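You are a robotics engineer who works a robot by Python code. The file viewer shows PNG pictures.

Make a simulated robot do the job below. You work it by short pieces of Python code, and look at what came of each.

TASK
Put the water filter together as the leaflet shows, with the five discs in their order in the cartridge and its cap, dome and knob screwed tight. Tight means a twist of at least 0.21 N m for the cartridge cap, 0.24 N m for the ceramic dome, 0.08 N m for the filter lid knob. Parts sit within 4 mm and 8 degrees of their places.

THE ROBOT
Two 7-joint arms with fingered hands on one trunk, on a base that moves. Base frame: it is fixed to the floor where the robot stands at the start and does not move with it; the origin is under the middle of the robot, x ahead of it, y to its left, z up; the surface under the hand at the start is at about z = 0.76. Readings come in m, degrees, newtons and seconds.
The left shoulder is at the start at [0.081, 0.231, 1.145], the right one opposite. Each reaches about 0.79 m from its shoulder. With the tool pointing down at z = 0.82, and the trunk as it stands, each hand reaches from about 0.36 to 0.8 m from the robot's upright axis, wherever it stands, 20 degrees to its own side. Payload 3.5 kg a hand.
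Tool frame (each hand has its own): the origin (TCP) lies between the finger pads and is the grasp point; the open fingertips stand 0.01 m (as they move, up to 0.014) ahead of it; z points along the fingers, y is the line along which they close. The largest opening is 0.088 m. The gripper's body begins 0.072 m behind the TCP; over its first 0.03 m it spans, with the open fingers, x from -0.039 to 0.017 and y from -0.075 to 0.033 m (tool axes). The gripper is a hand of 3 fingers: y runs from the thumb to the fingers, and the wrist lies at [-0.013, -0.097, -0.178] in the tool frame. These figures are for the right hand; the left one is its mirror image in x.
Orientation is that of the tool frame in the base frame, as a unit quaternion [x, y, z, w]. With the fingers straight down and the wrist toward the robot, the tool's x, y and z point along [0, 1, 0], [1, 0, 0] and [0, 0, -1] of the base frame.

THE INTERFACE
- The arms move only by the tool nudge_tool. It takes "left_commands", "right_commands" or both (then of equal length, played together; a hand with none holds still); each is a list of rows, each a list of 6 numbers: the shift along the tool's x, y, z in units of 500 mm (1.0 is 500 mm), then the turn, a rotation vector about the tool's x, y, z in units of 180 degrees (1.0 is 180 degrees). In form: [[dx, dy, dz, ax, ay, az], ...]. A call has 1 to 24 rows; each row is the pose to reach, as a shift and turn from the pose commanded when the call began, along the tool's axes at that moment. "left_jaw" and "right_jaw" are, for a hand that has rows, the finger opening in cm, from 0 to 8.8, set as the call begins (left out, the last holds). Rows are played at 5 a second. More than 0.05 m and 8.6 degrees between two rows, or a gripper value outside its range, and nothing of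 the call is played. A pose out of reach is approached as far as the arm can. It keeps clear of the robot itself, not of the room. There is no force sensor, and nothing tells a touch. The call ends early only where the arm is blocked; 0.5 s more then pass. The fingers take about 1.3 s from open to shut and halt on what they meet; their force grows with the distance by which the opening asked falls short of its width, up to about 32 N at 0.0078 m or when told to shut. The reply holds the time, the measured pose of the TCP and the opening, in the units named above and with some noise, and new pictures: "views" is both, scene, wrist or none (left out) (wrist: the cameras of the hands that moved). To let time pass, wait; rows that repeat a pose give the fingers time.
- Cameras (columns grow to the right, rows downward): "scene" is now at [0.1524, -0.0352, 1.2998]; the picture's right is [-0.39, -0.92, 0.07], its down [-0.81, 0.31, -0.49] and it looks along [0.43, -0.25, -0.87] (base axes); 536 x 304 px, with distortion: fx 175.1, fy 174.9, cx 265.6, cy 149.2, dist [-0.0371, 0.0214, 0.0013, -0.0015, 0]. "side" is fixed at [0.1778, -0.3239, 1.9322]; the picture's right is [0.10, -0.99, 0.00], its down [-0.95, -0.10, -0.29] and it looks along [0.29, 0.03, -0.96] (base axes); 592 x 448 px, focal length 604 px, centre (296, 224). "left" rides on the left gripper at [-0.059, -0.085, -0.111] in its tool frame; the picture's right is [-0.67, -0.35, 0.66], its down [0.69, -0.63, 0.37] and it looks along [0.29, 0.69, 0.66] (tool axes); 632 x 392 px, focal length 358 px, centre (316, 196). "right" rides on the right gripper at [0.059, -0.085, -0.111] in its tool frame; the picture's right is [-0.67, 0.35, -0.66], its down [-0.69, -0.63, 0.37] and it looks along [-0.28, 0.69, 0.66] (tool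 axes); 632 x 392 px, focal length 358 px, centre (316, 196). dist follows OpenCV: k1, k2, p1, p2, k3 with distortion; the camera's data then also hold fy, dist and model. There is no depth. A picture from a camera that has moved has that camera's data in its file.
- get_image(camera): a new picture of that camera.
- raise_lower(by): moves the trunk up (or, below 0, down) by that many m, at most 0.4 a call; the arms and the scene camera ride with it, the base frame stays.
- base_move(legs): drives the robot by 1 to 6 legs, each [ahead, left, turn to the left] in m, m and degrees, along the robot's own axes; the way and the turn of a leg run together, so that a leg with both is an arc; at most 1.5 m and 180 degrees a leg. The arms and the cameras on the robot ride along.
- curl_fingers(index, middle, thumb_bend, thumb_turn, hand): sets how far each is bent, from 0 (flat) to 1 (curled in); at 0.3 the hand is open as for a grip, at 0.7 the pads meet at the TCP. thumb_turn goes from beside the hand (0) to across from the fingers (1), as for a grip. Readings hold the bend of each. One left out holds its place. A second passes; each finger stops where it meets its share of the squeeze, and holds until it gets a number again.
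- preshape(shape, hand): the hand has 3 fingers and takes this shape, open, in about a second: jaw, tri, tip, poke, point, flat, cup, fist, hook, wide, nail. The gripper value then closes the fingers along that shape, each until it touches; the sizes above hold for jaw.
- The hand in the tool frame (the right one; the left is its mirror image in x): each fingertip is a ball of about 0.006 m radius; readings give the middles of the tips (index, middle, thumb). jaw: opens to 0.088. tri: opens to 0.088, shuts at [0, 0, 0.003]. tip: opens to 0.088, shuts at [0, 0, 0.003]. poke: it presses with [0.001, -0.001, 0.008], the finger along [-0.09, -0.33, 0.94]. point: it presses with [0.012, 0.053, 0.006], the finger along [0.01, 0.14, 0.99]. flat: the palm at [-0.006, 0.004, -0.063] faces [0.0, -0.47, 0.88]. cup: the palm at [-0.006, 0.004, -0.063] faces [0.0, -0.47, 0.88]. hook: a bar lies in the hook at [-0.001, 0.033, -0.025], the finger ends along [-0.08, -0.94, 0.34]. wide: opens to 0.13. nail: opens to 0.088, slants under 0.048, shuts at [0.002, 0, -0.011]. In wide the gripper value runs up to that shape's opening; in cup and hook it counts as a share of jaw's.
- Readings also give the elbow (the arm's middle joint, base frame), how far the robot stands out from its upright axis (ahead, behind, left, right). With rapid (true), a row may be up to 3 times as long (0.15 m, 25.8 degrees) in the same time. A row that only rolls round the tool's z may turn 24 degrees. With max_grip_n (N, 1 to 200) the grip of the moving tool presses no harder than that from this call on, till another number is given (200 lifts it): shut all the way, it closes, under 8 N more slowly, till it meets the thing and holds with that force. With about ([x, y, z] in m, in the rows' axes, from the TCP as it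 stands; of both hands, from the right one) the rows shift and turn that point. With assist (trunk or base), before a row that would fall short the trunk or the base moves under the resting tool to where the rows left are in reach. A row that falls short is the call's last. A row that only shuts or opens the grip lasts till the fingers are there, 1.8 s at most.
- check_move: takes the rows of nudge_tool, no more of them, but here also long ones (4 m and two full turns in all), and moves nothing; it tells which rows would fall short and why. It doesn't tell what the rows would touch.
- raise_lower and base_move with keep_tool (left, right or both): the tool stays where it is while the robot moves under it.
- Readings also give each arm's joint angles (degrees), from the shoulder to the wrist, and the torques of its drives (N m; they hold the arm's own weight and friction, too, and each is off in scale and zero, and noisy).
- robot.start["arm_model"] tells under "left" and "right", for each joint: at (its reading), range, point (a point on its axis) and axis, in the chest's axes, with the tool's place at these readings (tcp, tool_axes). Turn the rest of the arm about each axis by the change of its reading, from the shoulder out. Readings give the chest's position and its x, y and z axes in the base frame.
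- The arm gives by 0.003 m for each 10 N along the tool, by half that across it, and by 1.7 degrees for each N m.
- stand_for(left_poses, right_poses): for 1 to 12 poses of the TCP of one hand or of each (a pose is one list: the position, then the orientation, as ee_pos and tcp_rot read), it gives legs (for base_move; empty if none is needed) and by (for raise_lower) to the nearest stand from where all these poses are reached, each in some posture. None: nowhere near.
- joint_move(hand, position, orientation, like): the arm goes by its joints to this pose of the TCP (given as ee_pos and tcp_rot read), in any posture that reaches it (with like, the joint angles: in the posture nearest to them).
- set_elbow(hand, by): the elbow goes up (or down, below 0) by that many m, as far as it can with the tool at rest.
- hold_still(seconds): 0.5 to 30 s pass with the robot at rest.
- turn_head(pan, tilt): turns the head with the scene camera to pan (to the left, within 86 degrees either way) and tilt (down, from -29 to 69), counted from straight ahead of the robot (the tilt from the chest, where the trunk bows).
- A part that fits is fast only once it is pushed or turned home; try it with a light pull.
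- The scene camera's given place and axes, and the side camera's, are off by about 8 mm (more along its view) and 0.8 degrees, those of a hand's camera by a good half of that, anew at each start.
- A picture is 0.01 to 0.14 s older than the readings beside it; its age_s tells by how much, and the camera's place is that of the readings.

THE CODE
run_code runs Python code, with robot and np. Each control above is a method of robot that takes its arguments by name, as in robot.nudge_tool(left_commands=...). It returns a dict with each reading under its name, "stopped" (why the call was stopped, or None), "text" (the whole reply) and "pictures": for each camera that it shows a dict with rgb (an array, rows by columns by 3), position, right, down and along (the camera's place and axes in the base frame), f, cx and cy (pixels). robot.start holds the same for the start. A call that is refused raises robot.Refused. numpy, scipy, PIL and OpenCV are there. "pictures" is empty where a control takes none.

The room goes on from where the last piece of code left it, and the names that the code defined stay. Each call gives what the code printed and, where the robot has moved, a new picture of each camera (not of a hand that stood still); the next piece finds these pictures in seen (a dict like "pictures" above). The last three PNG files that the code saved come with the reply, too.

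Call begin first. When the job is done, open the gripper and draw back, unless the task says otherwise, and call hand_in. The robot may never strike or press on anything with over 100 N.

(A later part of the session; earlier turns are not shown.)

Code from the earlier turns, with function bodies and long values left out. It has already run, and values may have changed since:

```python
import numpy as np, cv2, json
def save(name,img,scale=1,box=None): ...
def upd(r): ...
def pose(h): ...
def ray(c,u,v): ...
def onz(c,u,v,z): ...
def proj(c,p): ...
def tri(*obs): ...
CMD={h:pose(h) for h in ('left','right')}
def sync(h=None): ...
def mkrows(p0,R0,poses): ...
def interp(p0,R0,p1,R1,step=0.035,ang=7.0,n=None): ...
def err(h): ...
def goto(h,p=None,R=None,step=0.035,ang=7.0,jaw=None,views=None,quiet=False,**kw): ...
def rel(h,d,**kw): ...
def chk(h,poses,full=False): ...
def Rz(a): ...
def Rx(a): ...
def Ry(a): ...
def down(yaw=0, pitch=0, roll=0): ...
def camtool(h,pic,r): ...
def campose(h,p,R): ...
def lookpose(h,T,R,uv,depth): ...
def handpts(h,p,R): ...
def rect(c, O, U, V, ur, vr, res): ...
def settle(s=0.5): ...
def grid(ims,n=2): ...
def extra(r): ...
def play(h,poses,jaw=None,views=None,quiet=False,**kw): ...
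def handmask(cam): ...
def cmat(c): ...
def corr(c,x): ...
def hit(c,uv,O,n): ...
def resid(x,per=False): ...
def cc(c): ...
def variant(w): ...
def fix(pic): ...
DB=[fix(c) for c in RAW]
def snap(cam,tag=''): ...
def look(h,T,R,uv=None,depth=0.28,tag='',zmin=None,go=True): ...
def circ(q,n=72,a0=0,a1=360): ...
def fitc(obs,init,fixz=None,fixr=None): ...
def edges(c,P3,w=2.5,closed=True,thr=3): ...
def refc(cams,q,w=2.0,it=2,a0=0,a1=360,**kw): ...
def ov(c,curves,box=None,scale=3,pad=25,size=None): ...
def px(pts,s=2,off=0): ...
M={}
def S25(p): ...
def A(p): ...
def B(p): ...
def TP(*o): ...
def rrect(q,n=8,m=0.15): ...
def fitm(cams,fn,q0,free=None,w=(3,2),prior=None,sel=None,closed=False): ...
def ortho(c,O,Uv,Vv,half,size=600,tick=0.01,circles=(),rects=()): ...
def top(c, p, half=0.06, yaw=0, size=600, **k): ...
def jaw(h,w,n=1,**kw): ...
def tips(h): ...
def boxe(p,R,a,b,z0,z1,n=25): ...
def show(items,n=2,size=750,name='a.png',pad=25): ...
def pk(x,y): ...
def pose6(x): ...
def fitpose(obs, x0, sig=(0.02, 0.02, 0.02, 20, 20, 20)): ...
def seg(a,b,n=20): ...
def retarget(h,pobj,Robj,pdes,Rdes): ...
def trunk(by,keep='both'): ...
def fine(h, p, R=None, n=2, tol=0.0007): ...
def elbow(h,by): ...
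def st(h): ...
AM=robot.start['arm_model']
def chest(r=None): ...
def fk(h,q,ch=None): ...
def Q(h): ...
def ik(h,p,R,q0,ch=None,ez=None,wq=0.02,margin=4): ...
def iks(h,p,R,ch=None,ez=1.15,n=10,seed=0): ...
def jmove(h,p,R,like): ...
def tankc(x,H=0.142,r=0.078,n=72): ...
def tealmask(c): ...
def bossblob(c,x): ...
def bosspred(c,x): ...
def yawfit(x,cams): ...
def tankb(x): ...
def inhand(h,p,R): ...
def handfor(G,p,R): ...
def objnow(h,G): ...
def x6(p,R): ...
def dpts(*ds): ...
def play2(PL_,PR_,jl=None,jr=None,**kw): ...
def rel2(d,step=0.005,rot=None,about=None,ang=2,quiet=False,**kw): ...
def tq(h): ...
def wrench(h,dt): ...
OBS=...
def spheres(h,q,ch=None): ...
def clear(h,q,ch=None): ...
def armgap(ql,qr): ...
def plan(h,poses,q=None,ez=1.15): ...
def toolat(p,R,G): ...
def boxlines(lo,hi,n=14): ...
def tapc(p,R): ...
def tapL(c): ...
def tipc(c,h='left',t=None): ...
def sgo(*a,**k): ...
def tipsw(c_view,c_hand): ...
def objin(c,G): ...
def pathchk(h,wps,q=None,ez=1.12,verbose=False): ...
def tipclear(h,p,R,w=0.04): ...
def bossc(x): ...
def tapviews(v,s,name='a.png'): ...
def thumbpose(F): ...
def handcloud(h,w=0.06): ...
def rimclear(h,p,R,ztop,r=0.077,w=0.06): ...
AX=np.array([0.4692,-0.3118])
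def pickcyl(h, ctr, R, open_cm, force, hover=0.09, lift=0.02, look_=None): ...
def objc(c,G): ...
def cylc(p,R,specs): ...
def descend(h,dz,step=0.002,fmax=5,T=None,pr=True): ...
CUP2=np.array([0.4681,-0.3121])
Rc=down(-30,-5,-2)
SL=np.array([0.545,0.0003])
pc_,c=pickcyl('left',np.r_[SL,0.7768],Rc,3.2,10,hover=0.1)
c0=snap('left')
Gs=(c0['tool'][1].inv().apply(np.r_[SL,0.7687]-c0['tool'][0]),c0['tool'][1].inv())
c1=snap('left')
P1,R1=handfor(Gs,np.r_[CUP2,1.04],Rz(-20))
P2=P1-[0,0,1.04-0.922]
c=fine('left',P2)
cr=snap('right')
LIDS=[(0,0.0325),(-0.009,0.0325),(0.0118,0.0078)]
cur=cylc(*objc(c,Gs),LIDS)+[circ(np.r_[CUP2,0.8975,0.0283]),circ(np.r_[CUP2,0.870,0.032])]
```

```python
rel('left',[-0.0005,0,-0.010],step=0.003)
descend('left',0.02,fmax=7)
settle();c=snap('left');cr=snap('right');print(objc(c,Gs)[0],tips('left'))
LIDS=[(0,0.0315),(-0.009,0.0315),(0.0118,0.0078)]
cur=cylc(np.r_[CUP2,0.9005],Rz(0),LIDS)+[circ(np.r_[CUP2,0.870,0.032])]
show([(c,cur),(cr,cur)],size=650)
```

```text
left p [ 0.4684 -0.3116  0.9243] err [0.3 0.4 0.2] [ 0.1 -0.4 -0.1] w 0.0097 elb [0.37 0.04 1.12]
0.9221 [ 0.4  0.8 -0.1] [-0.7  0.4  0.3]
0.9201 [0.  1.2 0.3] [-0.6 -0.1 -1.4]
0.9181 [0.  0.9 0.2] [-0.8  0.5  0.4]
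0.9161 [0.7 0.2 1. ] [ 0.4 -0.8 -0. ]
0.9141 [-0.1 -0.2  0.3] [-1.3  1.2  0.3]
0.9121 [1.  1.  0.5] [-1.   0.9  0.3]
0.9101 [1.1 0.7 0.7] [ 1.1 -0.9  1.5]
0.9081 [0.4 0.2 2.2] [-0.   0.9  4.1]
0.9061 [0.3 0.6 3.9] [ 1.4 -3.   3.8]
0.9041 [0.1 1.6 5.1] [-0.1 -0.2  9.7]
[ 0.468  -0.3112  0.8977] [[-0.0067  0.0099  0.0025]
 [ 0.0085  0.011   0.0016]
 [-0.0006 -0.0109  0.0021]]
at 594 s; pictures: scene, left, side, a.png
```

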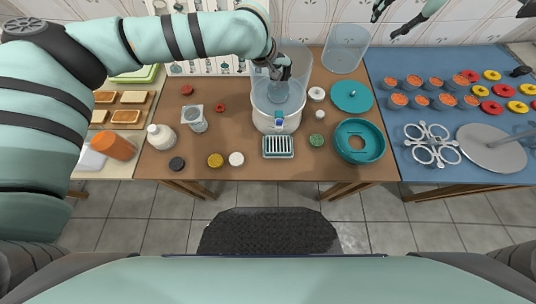

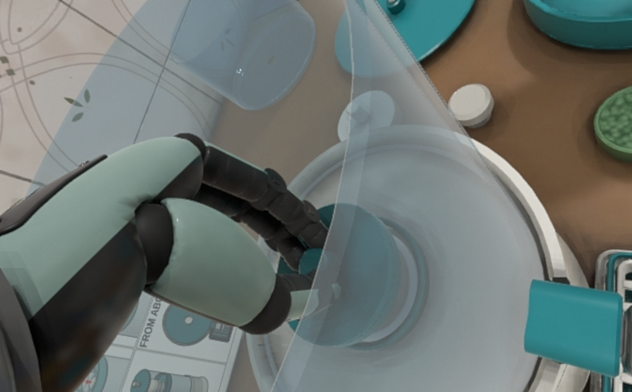

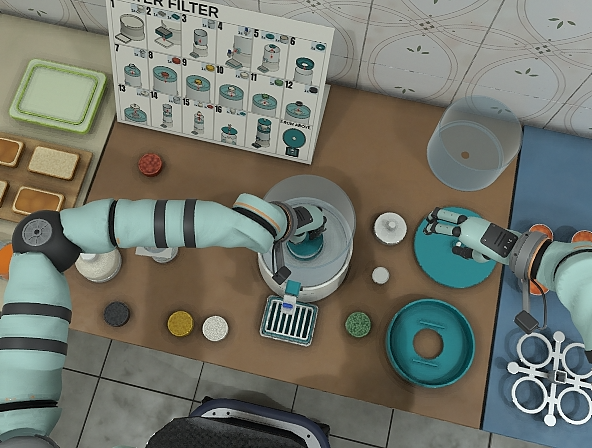

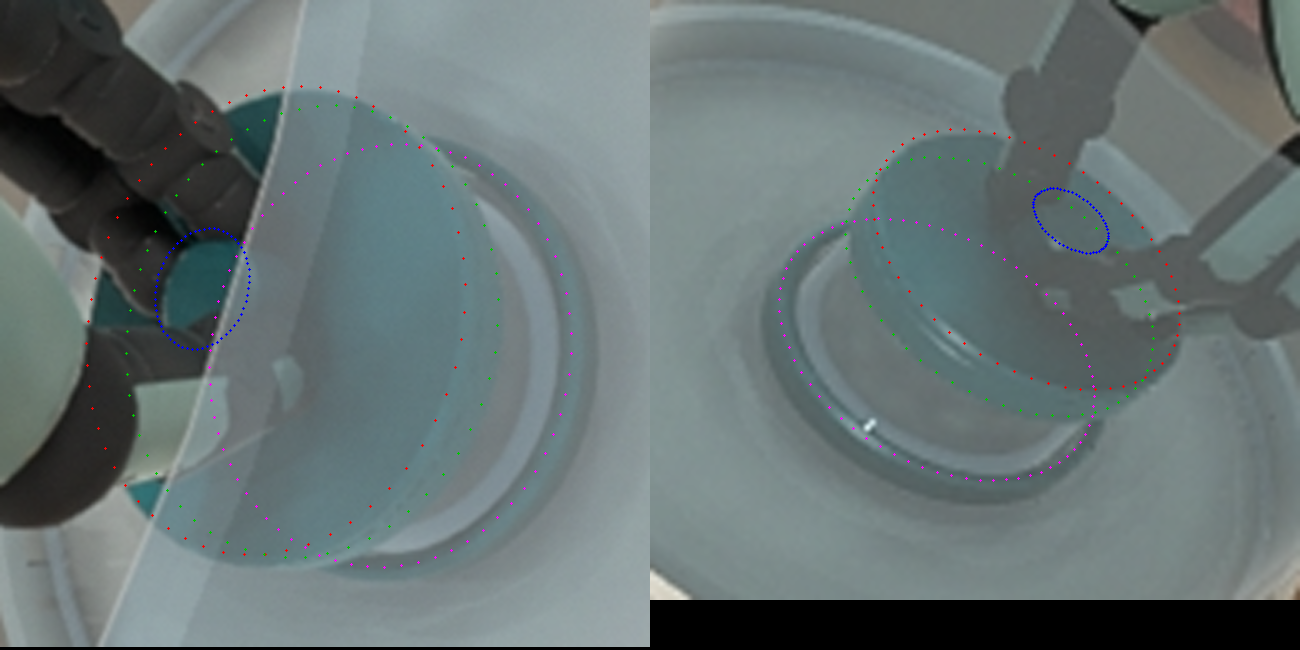

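```python
import inspect
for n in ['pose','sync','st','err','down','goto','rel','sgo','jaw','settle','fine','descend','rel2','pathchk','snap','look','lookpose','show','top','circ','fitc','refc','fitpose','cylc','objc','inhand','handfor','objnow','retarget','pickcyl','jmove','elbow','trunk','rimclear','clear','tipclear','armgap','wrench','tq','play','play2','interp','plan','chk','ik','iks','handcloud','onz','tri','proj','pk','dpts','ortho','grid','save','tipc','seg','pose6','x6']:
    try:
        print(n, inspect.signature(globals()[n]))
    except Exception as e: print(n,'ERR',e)
st()
print(M.keys()); print(OBS)
```

```text
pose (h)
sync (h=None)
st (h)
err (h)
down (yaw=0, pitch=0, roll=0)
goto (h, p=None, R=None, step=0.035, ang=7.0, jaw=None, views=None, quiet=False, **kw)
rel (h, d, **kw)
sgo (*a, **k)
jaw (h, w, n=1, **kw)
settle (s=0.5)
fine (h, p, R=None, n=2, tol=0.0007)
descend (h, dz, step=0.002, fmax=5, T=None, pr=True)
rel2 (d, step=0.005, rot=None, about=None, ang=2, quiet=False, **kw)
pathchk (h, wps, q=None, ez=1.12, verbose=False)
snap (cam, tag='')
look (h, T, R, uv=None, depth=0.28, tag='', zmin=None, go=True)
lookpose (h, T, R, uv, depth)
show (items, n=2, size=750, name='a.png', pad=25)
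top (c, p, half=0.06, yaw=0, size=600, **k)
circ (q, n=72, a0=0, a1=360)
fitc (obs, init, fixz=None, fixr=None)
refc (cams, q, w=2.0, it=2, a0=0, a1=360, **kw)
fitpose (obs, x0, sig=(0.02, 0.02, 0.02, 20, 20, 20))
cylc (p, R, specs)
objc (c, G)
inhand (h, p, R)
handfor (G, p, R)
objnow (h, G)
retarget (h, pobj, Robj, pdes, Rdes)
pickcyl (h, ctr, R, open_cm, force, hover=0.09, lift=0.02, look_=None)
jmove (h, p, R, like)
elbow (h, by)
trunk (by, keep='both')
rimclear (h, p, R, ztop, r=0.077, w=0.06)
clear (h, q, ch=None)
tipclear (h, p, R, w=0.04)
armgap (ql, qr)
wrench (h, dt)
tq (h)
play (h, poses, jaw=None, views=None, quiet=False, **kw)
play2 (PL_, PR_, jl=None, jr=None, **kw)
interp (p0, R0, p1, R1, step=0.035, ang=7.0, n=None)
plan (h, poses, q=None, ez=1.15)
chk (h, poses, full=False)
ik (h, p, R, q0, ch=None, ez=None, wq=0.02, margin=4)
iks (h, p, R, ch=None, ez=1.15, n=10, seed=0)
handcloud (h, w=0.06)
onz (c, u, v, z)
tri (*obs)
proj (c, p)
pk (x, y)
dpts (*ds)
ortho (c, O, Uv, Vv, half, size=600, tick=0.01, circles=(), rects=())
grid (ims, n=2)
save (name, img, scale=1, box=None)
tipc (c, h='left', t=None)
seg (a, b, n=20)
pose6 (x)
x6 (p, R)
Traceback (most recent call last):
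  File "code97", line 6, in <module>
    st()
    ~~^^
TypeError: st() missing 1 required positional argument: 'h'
at 594 s; pictures: none, as the robot has not moved
```

```python
st('left'); st('right')
print(M); print(OBS)
import dis
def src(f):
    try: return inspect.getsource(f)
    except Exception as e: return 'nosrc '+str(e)
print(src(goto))
```

```text
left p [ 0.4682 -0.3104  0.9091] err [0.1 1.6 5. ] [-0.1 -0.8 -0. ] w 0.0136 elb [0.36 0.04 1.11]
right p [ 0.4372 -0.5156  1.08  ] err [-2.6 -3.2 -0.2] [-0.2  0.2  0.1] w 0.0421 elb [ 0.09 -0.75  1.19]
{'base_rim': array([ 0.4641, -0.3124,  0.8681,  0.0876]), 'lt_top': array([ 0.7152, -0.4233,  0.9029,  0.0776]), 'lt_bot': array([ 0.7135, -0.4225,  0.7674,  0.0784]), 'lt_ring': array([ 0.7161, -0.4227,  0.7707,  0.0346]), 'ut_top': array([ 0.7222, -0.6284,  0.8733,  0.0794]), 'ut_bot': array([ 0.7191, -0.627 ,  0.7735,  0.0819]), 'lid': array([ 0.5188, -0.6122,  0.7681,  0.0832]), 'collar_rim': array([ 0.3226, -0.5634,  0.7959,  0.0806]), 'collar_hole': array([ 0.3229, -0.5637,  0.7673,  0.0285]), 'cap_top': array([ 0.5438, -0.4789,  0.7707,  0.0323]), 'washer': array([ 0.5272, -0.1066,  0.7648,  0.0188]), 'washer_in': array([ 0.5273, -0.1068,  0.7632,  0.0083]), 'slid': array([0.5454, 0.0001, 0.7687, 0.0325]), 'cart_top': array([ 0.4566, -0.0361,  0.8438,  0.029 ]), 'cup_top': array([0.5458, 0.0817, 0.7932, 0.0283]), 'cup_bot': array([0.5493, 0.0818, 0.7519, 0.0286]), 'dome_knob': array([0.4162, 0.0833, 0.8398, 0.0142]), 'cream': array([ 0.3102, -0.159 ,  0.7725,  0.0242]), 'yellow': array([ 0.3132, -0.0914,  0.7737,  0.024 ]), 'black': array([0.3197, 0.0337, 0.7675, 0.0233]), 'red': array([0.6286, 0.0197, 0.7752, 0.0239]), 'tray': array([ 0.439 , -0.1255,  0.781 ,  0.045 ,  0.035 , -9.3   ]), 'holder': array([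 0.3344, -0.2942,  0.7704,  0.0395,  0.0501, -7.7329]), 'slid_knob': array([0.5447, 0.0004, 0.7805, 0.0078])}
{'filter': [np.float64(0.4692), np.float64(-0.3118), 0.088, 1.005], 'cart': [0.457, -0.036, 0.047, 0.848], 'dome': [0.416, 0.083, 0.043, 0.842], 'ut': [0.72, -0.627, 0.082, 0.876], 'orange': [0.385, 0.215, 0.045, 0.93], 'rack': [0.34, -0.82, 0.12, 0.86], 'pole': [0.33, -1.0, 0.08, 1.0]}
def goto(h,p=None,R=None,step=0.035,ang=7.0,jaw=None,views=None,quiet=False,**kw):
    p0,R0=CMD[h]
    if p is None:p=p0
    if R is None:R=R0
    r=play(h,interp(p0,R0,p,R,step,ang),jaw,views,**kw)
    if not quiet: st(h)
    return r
at 594 s; pictures: none, as the robot has not moved
```

```python
T0=tq('left')
rel('left',[0,0,0.004],step=0.002)
print(wrench('left',tq('left')-T0)[:3].round(1))
jaw('left',3.2,n=3)
st('left')
rel('left',[0,0,0.02],step=0.005)
c1=snap('left')
print(rimclear('left',*CMD['left'],1.002,w=0.032),[round(rimclear('left',CMD['left'][0]+[0,0,d],CMD['left'][1],1.002,w=0.032),4) for d in (0.02,0.04,0.06,0.08,0.1)])
pathchk('left',[(CMD['left'][0]+[0,0,0.14],CMD['left'][1])])
```

```text
left p [ 0.4681 -0.3103  0.9097] err [0.  1.7 1.6] [ 0.1 -0.5 -0. ] w 0.0134 elb [0.36 0.04 1.11]
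[ 0.3  1.4 -5.7]
left p [ 0.4684 -0.3108  0.9116] err [0.3 1.2 3.5] [-0.2 -0.9 -0. ] w 0.0344 elb [0.37 0.04 1.11]
left p [ 0.4693 -0.3109  0.9293] err [1.2 1.1 1.2] [ 0.1 -0.5 -0. ] w 0.0324 elb [0.36 0.04 1.12]
0.02696981033323844 [np.float64(0.0302), np.float64(0.0302), np.float64(0.0341), np.float64(0.0455), np.float64(0.0608)]
left max err 0.0 j4 90 95 min clear (0.008, 'filter', 16) end [  93.   32.  -45.   90.  106. -107.   64.]
at 598 s; pictures: scene, left, side
```

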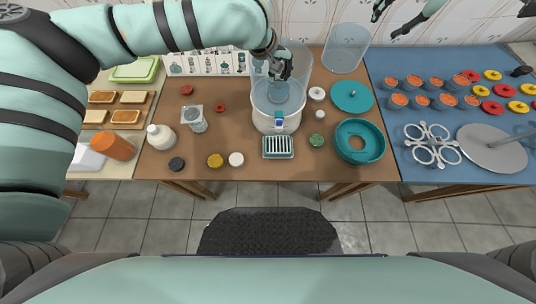

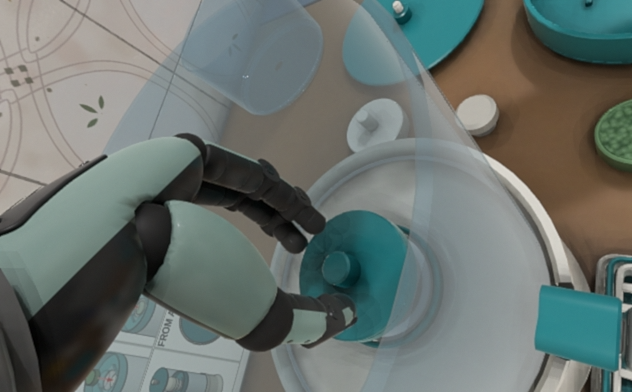

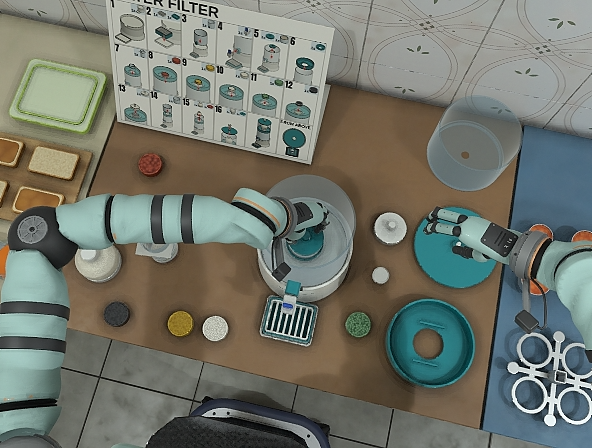

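```python
rel('left',[0,0,0.14],step=0.02)
settle()
cl=snap('left');cr=snap('right');cs=snap('side')
L=[circ([0.4683,-0.312,0.8995,0.0325]),circ([0.4683,-0.312,0.911,0.0078]),circ([0.4692,-0.3118,1.002,0.0785])]
show([(cl,L[:2]),(cr,L[:2]),(cl,L),(cr,L)],size=600)
print(Q('left'),Q('right'))
```

```text
left p [ 0.4683 -0.3122  1.068 ] err [ 0.2 -0.2 -0.1] [ 0.1 -0.4 -0. ] w 0.0321 elb [0.35 0.04 1.21]
[107.9  42.4 -68.1  92.3 111.4 -83.5  57.9] [ 83.1  92.3 -64.3 101.6 164.  -54.5 -41.6]
at 600 s; pictures: scene, left, side, a.png
```

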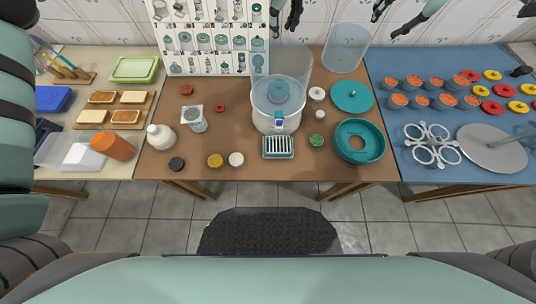

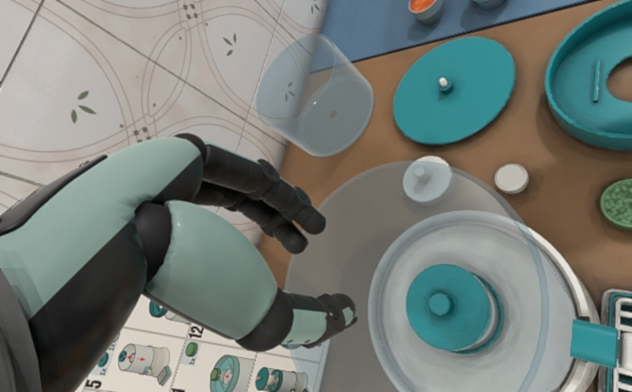

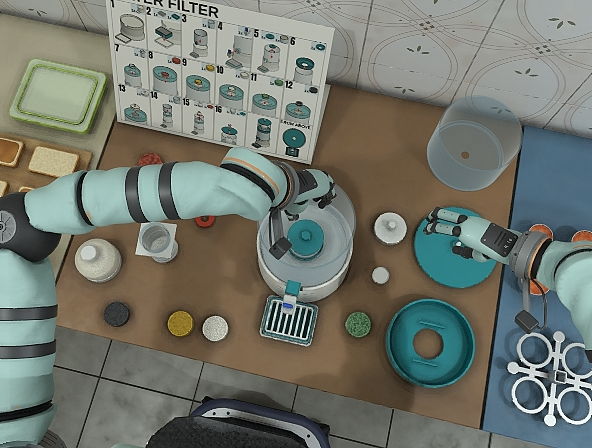

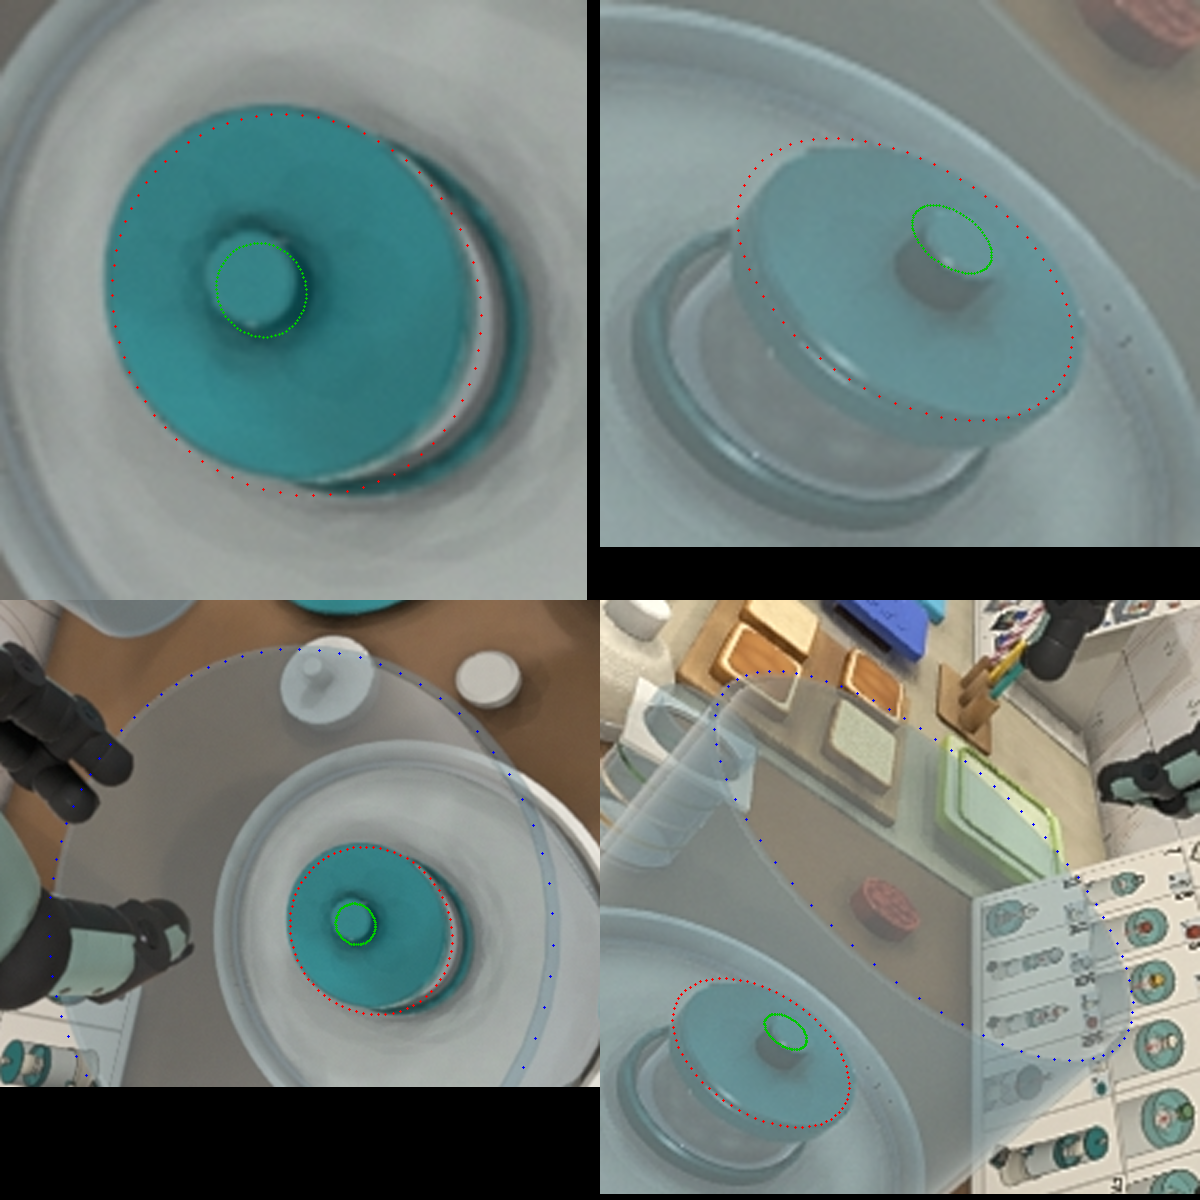

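```python
C=M['collar_rim']
look('right',[C[0],C[1],0.78],down(0,0),uv=(200,200),depth=0.26,go=False)
p=lookpose('right',[C[0],C[1],0.78],down(20,0),(200,200),0.26);print(p)
pathchk('right',[(p,down(20,0))])
print([(c['id'],c['cam'],c['tag']) for c in DB if c['tag']])
```

```text
[ 0.2592 -0.6025  0.8962] 0.887 every row is in reach
[ 0.2764 -0.6219  0.8962]
right max err 0.0 j4 107 131 min clear (0.119, 'rack', 16) end [-29.  88.  28. 131.  94. -52.  20.]
[(0, 'left', 'leaf'), (1, 'left', 'leaf'), (2, 'left', 'leaf'), (3, 'left', 'leaf'), (4, 'left', 'leaf'), (5, 'left', 'leaf'), (6, 'left', 'calL'), (7, 'left', 'calL'), (8, 'left', 'calL'), (9, 'left', 'calL'), (10, 'left', 'calL'), (11, 'left', 'calL'), (12, 'left', 'calL'), (13, 'left', 'calL'), (14, 'right', 'calR'), (15, 'right', 'calR'), (16, 'right', 'calR'), (17, 'right', 'calR'), (18, 'right', 'calR'), (19, 'right', 'calR'), (20, 'right', 'calR'), (21, 'right', 'calR'), (22, 'side', 'cal0'), (23, 'right', 'surv'), (24, 'right', 'surv'), (25, 'right', 'surv'), (26, 'right', 'surv'), (27, 'right', 'surv'), (28, 'right', 'surv'), (29, 'left', 'surv'), (30, 'left', 'surv'), (31, 'left', 'surv'), (32, 'left', 'surv'), (39, 'right', 'hand'), (40, 'right', 'hand'), (41, 'right', 'hand'), (42, 'right', 'hand')]
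at 600 s; pictures: scene, side
```

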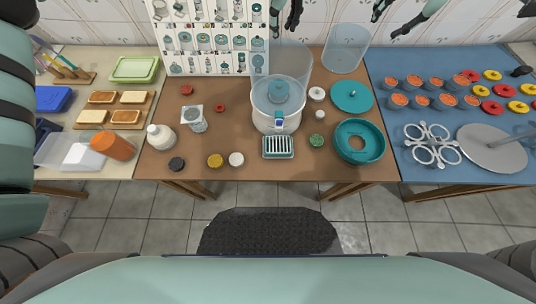

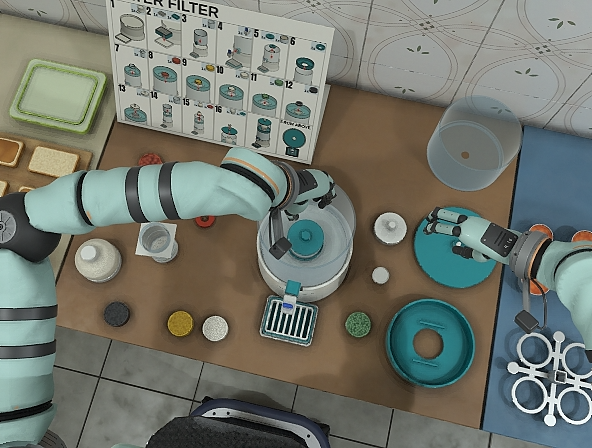

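```python
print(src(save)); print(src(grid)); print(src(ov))
save('a.png',grid([DB[i]['rgb'] for i in range(6)],2))
save('b.png',grid([DB[i]['rgb'] for i in range(23,29)],2))
import os;print(os.getcwd(),os.listdir('.'))
```

```text
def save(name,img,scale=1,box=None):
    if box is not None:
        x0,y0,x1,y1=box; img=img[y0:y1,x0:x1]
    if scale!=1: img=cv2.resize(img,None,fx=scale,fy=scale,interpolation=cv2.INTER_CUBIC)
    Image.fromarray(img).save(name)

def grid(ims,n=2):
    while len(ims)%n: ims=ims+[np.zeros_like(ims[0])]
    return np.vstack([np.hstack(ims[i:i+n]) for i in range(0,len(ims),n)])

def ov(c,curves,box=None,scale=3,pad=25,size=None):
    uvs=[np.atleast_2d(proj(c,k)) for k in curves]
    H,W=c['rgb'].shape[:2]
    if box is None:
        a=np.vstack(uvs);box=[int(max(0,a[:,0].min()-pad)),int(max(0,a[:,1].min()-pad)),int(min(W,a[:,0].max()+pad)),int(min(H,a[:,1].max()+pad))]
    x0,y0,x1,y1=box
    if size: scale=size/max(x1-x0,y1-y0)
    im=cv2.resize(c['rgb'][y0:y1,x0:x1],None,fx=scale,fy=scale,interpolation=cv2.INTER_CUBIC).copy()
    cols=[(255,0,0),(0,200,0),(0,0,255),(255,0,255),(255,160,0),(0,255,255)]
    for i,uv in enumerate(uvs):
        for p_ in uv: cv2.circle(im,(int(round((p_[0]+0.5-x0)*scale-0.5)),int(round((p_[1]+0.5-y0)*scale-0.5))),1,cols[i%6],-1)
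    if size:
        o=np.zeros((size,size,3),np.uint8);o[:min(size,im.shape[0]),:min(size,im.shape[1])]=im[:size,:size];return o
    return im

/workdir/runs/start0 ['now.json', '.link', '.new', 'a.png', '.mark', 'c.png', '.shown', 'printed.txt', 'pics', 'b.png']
at 600 s; pictures: a.png, b.png
```

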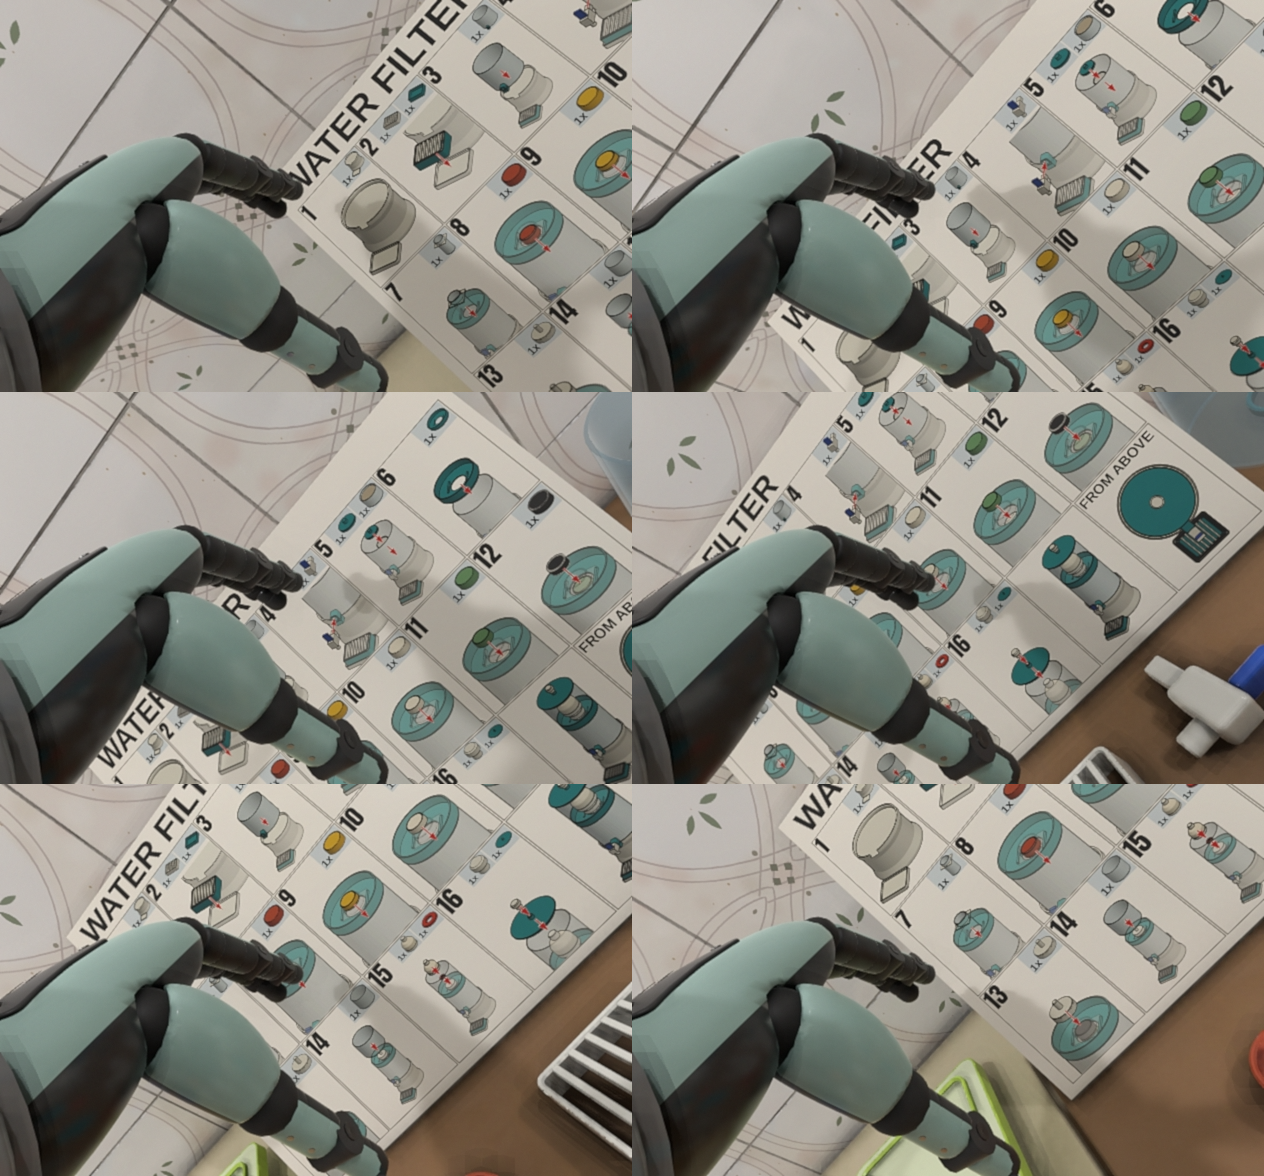

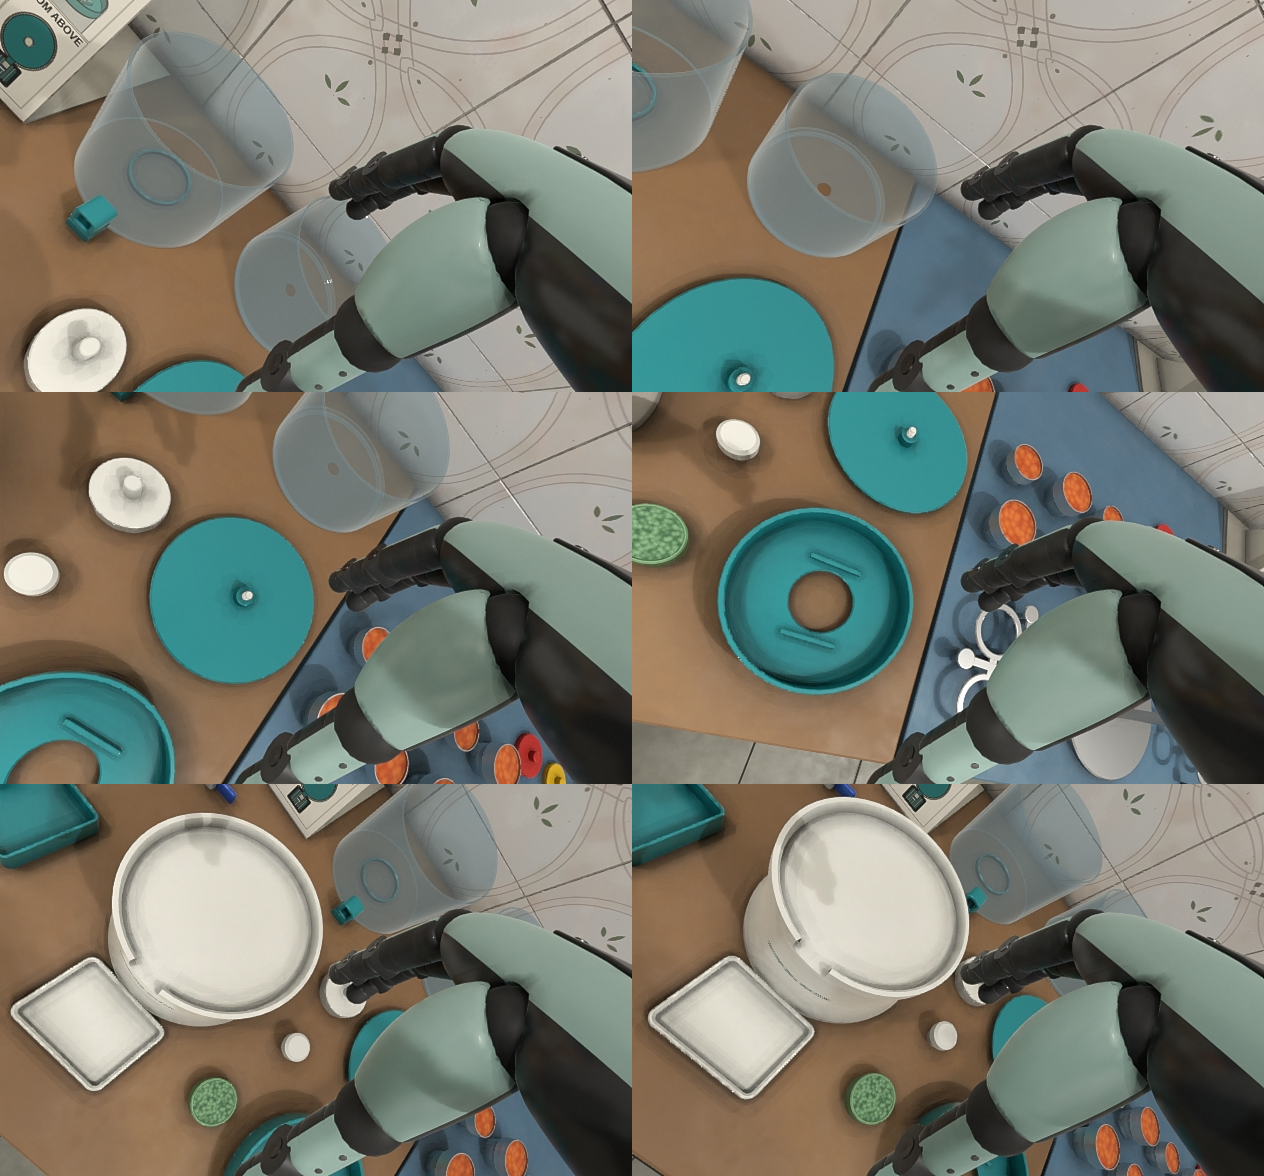

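```python
def crop(i,cx,cy,r,ang,s=6):
    im=DB[i]['rgb'];Mx=cv2.getRotationMatrix2D((cx,cy),ang,s);Mx[:,2]+=np.array([r*s-cx,r*s-cy])
    return cv2.warpAffine(im,Mx,(2*r*s,2*r*s),flags=cv2.INTER_CUBIC)
save('a.png',grid([crop(2,470,100,55,-45),crop(5,350,150,55,-45),crop(5,400,70,55,-45),crop(5,450,240,55,-45)],2))
```

```text
at 600 s; pictures: a.png
```

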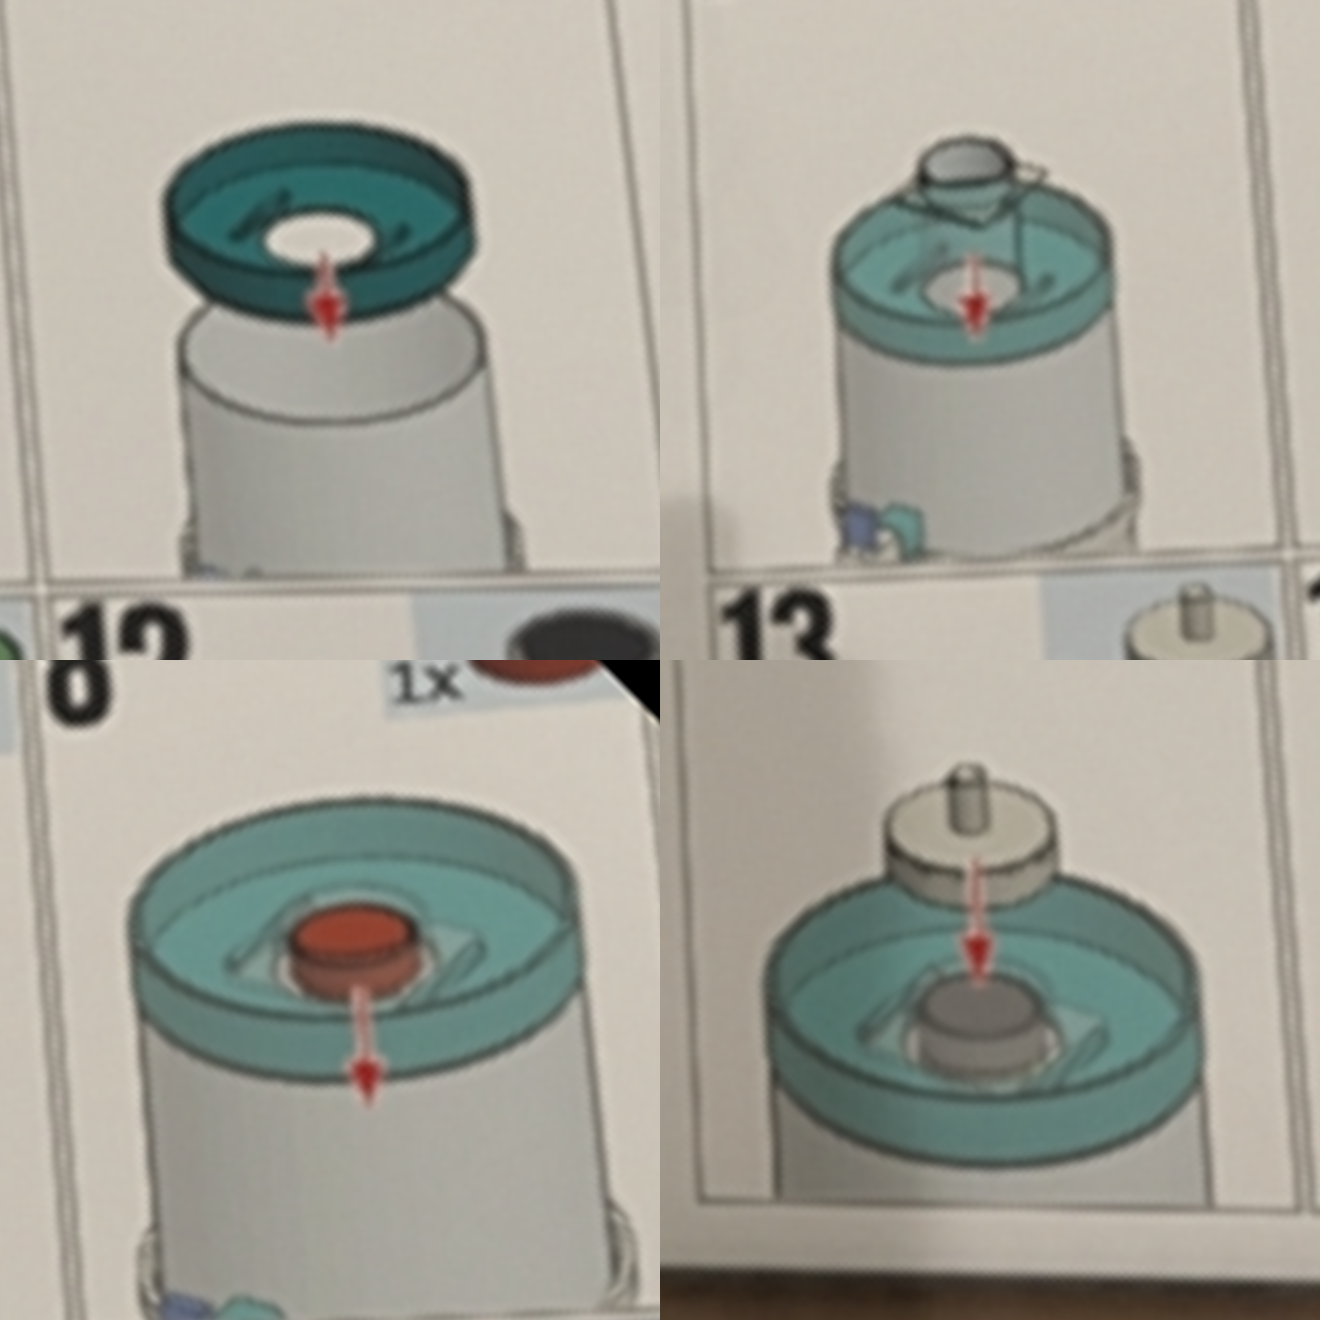

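```python
C=M['collar_rim']
p=lookpose('right',[C[0],C[1],0.78],down(20,0),(200,200),0.27)
sgo('right',p+[0,0,0.08],down(20,0));sgo('right',p,down(20,0));settle();ca=snap('right');print(ca['id'],ca['position'])
for yaw,pit,d in [(60,30,0.25),(60,20,0.25),(30,30,0.25),(90,30,0.25)]:
    R=down(yaw,pit);p=lookpose('right',[C[0],C[1],0.78],R,(200,250),d);print(yaw,pit,p,campose('right',p,R)['position']);pathchk('right',[(p,R)])
```

```text
right p [ 0.27   -0.6279  0.9862] err [-0.7 -4.7  1.3] [-0.1  0.1  0.1] w 0.0421 elb [-0.08 -0.72  1.26]
right p [ 0.2716 -0.6262  0.9051] err [ 0.9 -3.   0.2] [-0.   0.2  0.2] w 0.0421 elb [-0.05 -0.73  1.25]
215 [ 0.1738 -0.5971  1.012 ]
60 30 [ 0.2909 -0.6503  0.8662] [ 0.175 -0.734  0.92 ]
right max err 79.0 j4 118 129 min clear (0.105, 'rack', 16) end [ 126.  128. -143.  118.  160.  -47.  -80.]
60 20 [ 0.2991 -0.6361  0.8807] [ 0.1888 -0.71    0.9563]
right max err 45.6 j4 117 129 min clear (0.109, 'rack', 15) end [ 125.  119. -143.  117.  160.  -43.  -78.]
30 30 [ 0.2517 -0.6228  0.8662] [ 0.1095 -0.6373  0.92  ]
right max err 36.0 j4 131 134 min clear (0.109, 'rack', 16) end [ 116.  139. -143.  131.  160.  -21.  -87.]
90 30 [ 0.3386 -0.6545  0.8662] [ 0.28   -0.7849  0.92  ]
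right max err 110.3 j4 74 128 min clear (0.042, 'rack', 14) end [  26.   51.   10.   74.  160. -135.  -37.]
at 606 s; pictures: scene, right, side
```

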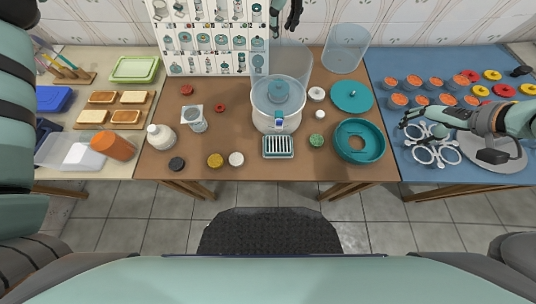

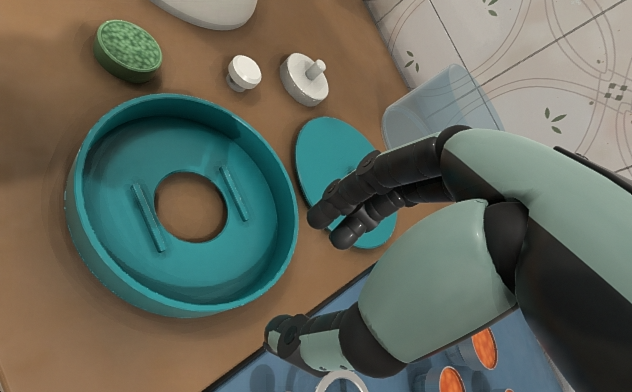

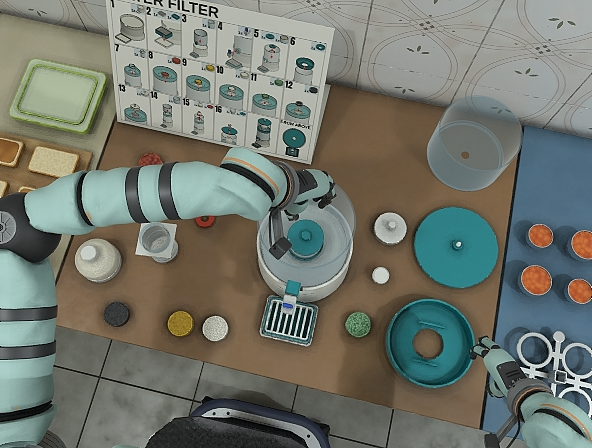

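```python
cb=DB[26]
cur=[circ(M['collar_rim']),circ(M['collar_hole']),circ([C[0],C[1],0.796,0.076]),circ([C[0],C[1],0.767,0.076])]
show([(ca,cur),(cb,cur)],size=900,pad=12)
save('b.png',grid([top(ca,[C[0],C[1],0.771],0.06,size=700),top(cb,[C[0],C[1],0.771],0.06,size=700)]))
```

```text
at 606 s; pictures: a.png, b.png
```

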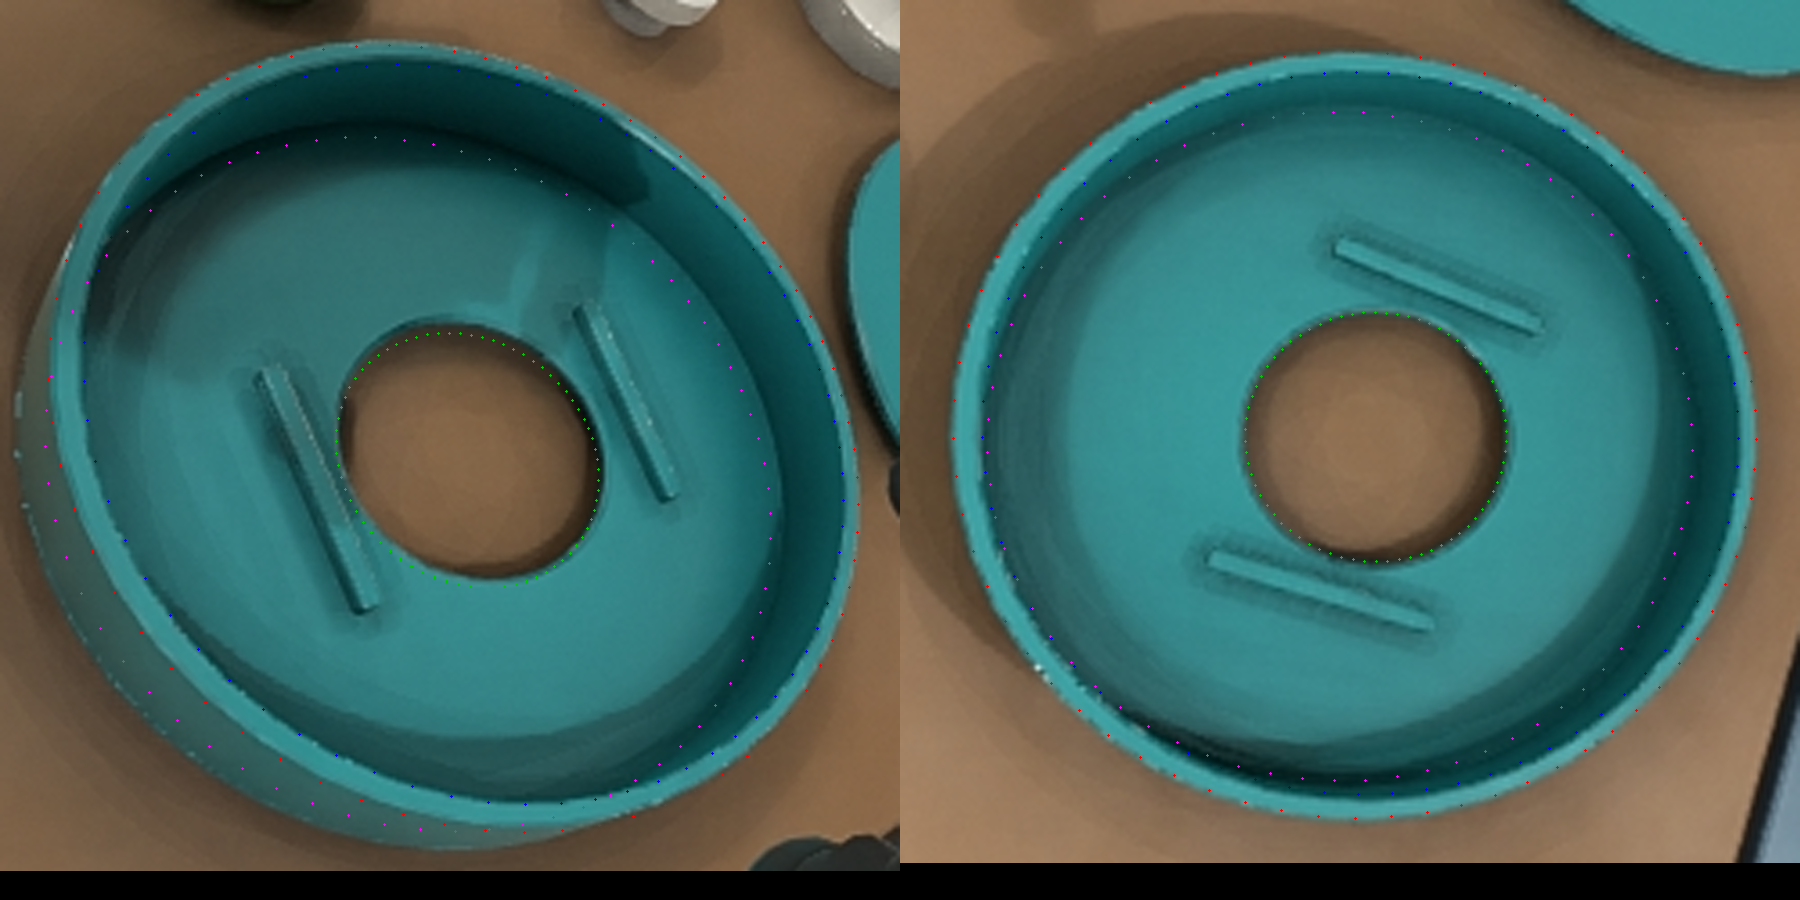

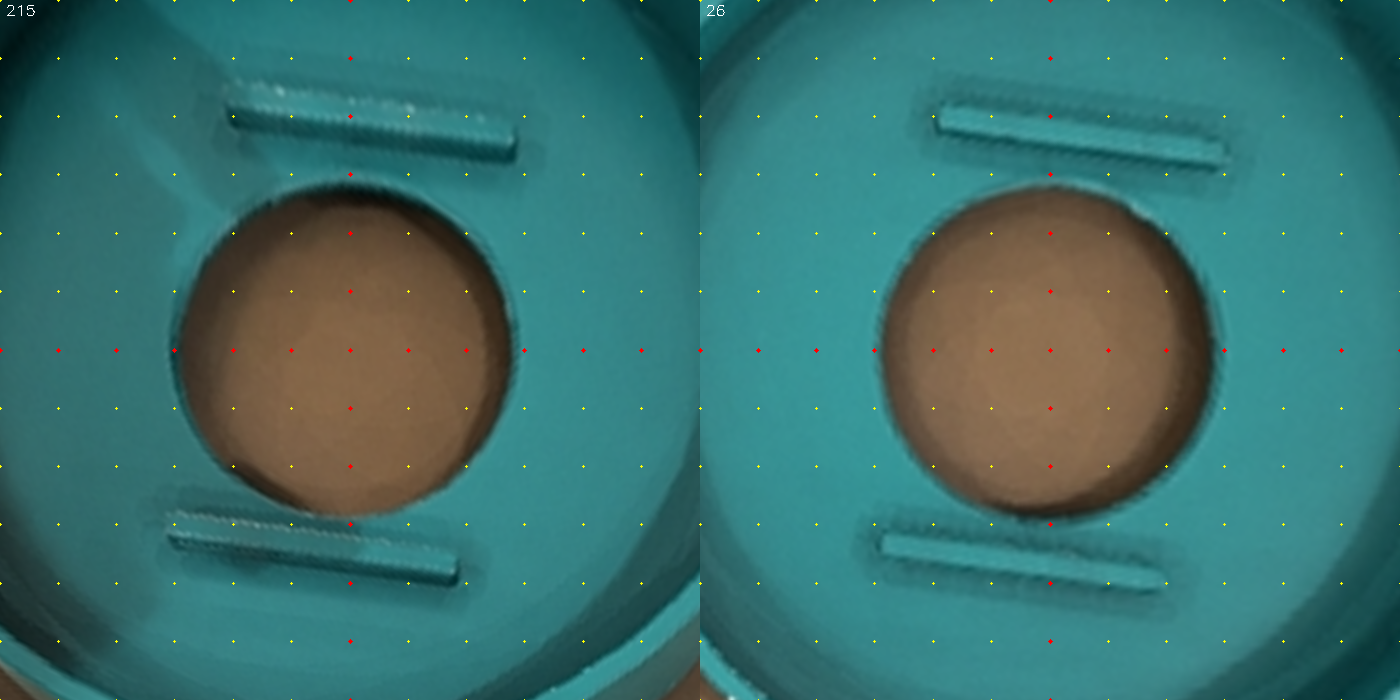

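```python
CC=np.array([0.3228,-0.5635]);u_=lambda a:np.array([np.cos(np.radians(a)),np.sin(np.radians(a)),0])
print(AM['right']['range'],Q('right'))
for var,sg,pit in (('A',1,6),('B',-1,-6)):
  for p1 in (-50,-35,-20,-5):
    a=np.r_[CC,0.774]+sg*0.0546*u_(p1);b=np.r_[AX,1.01]+sg*0.0546*u_(p1+90)
    R1=down(p1,pit);R2=down(p1+90,pit)
    print(var,p1,end=' ')
    pathchk('right',[(a+[0,0,0.1],R1),(a,R1),(a+[0,0,0.15],R1),(np.r_[a[:2]*0.5+b[:2]*0.5+[0.03,-0.1],1.05],down(p1+45,pit)),(b+[0,0,0.04],R2),(b,R2)],ez=1.2)
```

```text
[[-66.0, 170.0], [-23.0, 147.0], [-147.0, 147.0], [2.0, 144.0], [-164.0, 164.0], [-164.0, 164.0], [-172.0, 172.0]] [ 57.6 123.  -74.  136.   96.7 -21.8  10.9]
A -50 right max err 0.2 j4 94 140 min clear (0.027, 'table', 16) end [105.  49. -82.  96.  96. -54.  45.]
A -35 right max err 0.0 j4 91 140 min clear (0.027, 'table', 16) end [105.  49. -82.  93. 112. -49.  18.]
A -20 right max err 0.0 j4 87 138 min clear (0.027, 'table', 16) end [106.  47. -83.  88. 131. -51.  -8.]
A -5 right max err 0.0 j4 81 137 min clear (0.027, 'table', 16) end [106.  45. -84.  83. 147. -59. -28.]
B -50 right max err 54.3 j4 109 140 min clear (0.058, 'table', 16) end [-62. 143.  83. 114. 110. -47.  35.]
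B -35 right max err 57.0 j4 103 140 min clear (0.049, 'table', 16) end [-62. 143.  81. 109. 125. -45.   6.]
B -20 right max err 68.4 j4 97 140 min clear (0.04, 'table', 16) end [-62. 143.  80. 105. 139. -47. -19.]
B -5 right max err 86.7 j4 91 140 min clear (0.029, 'table', 16) end [-62. 143.  79. 102. 150. -52. -40.]
at 606 s; pictures: none, as the robot has not moved
```

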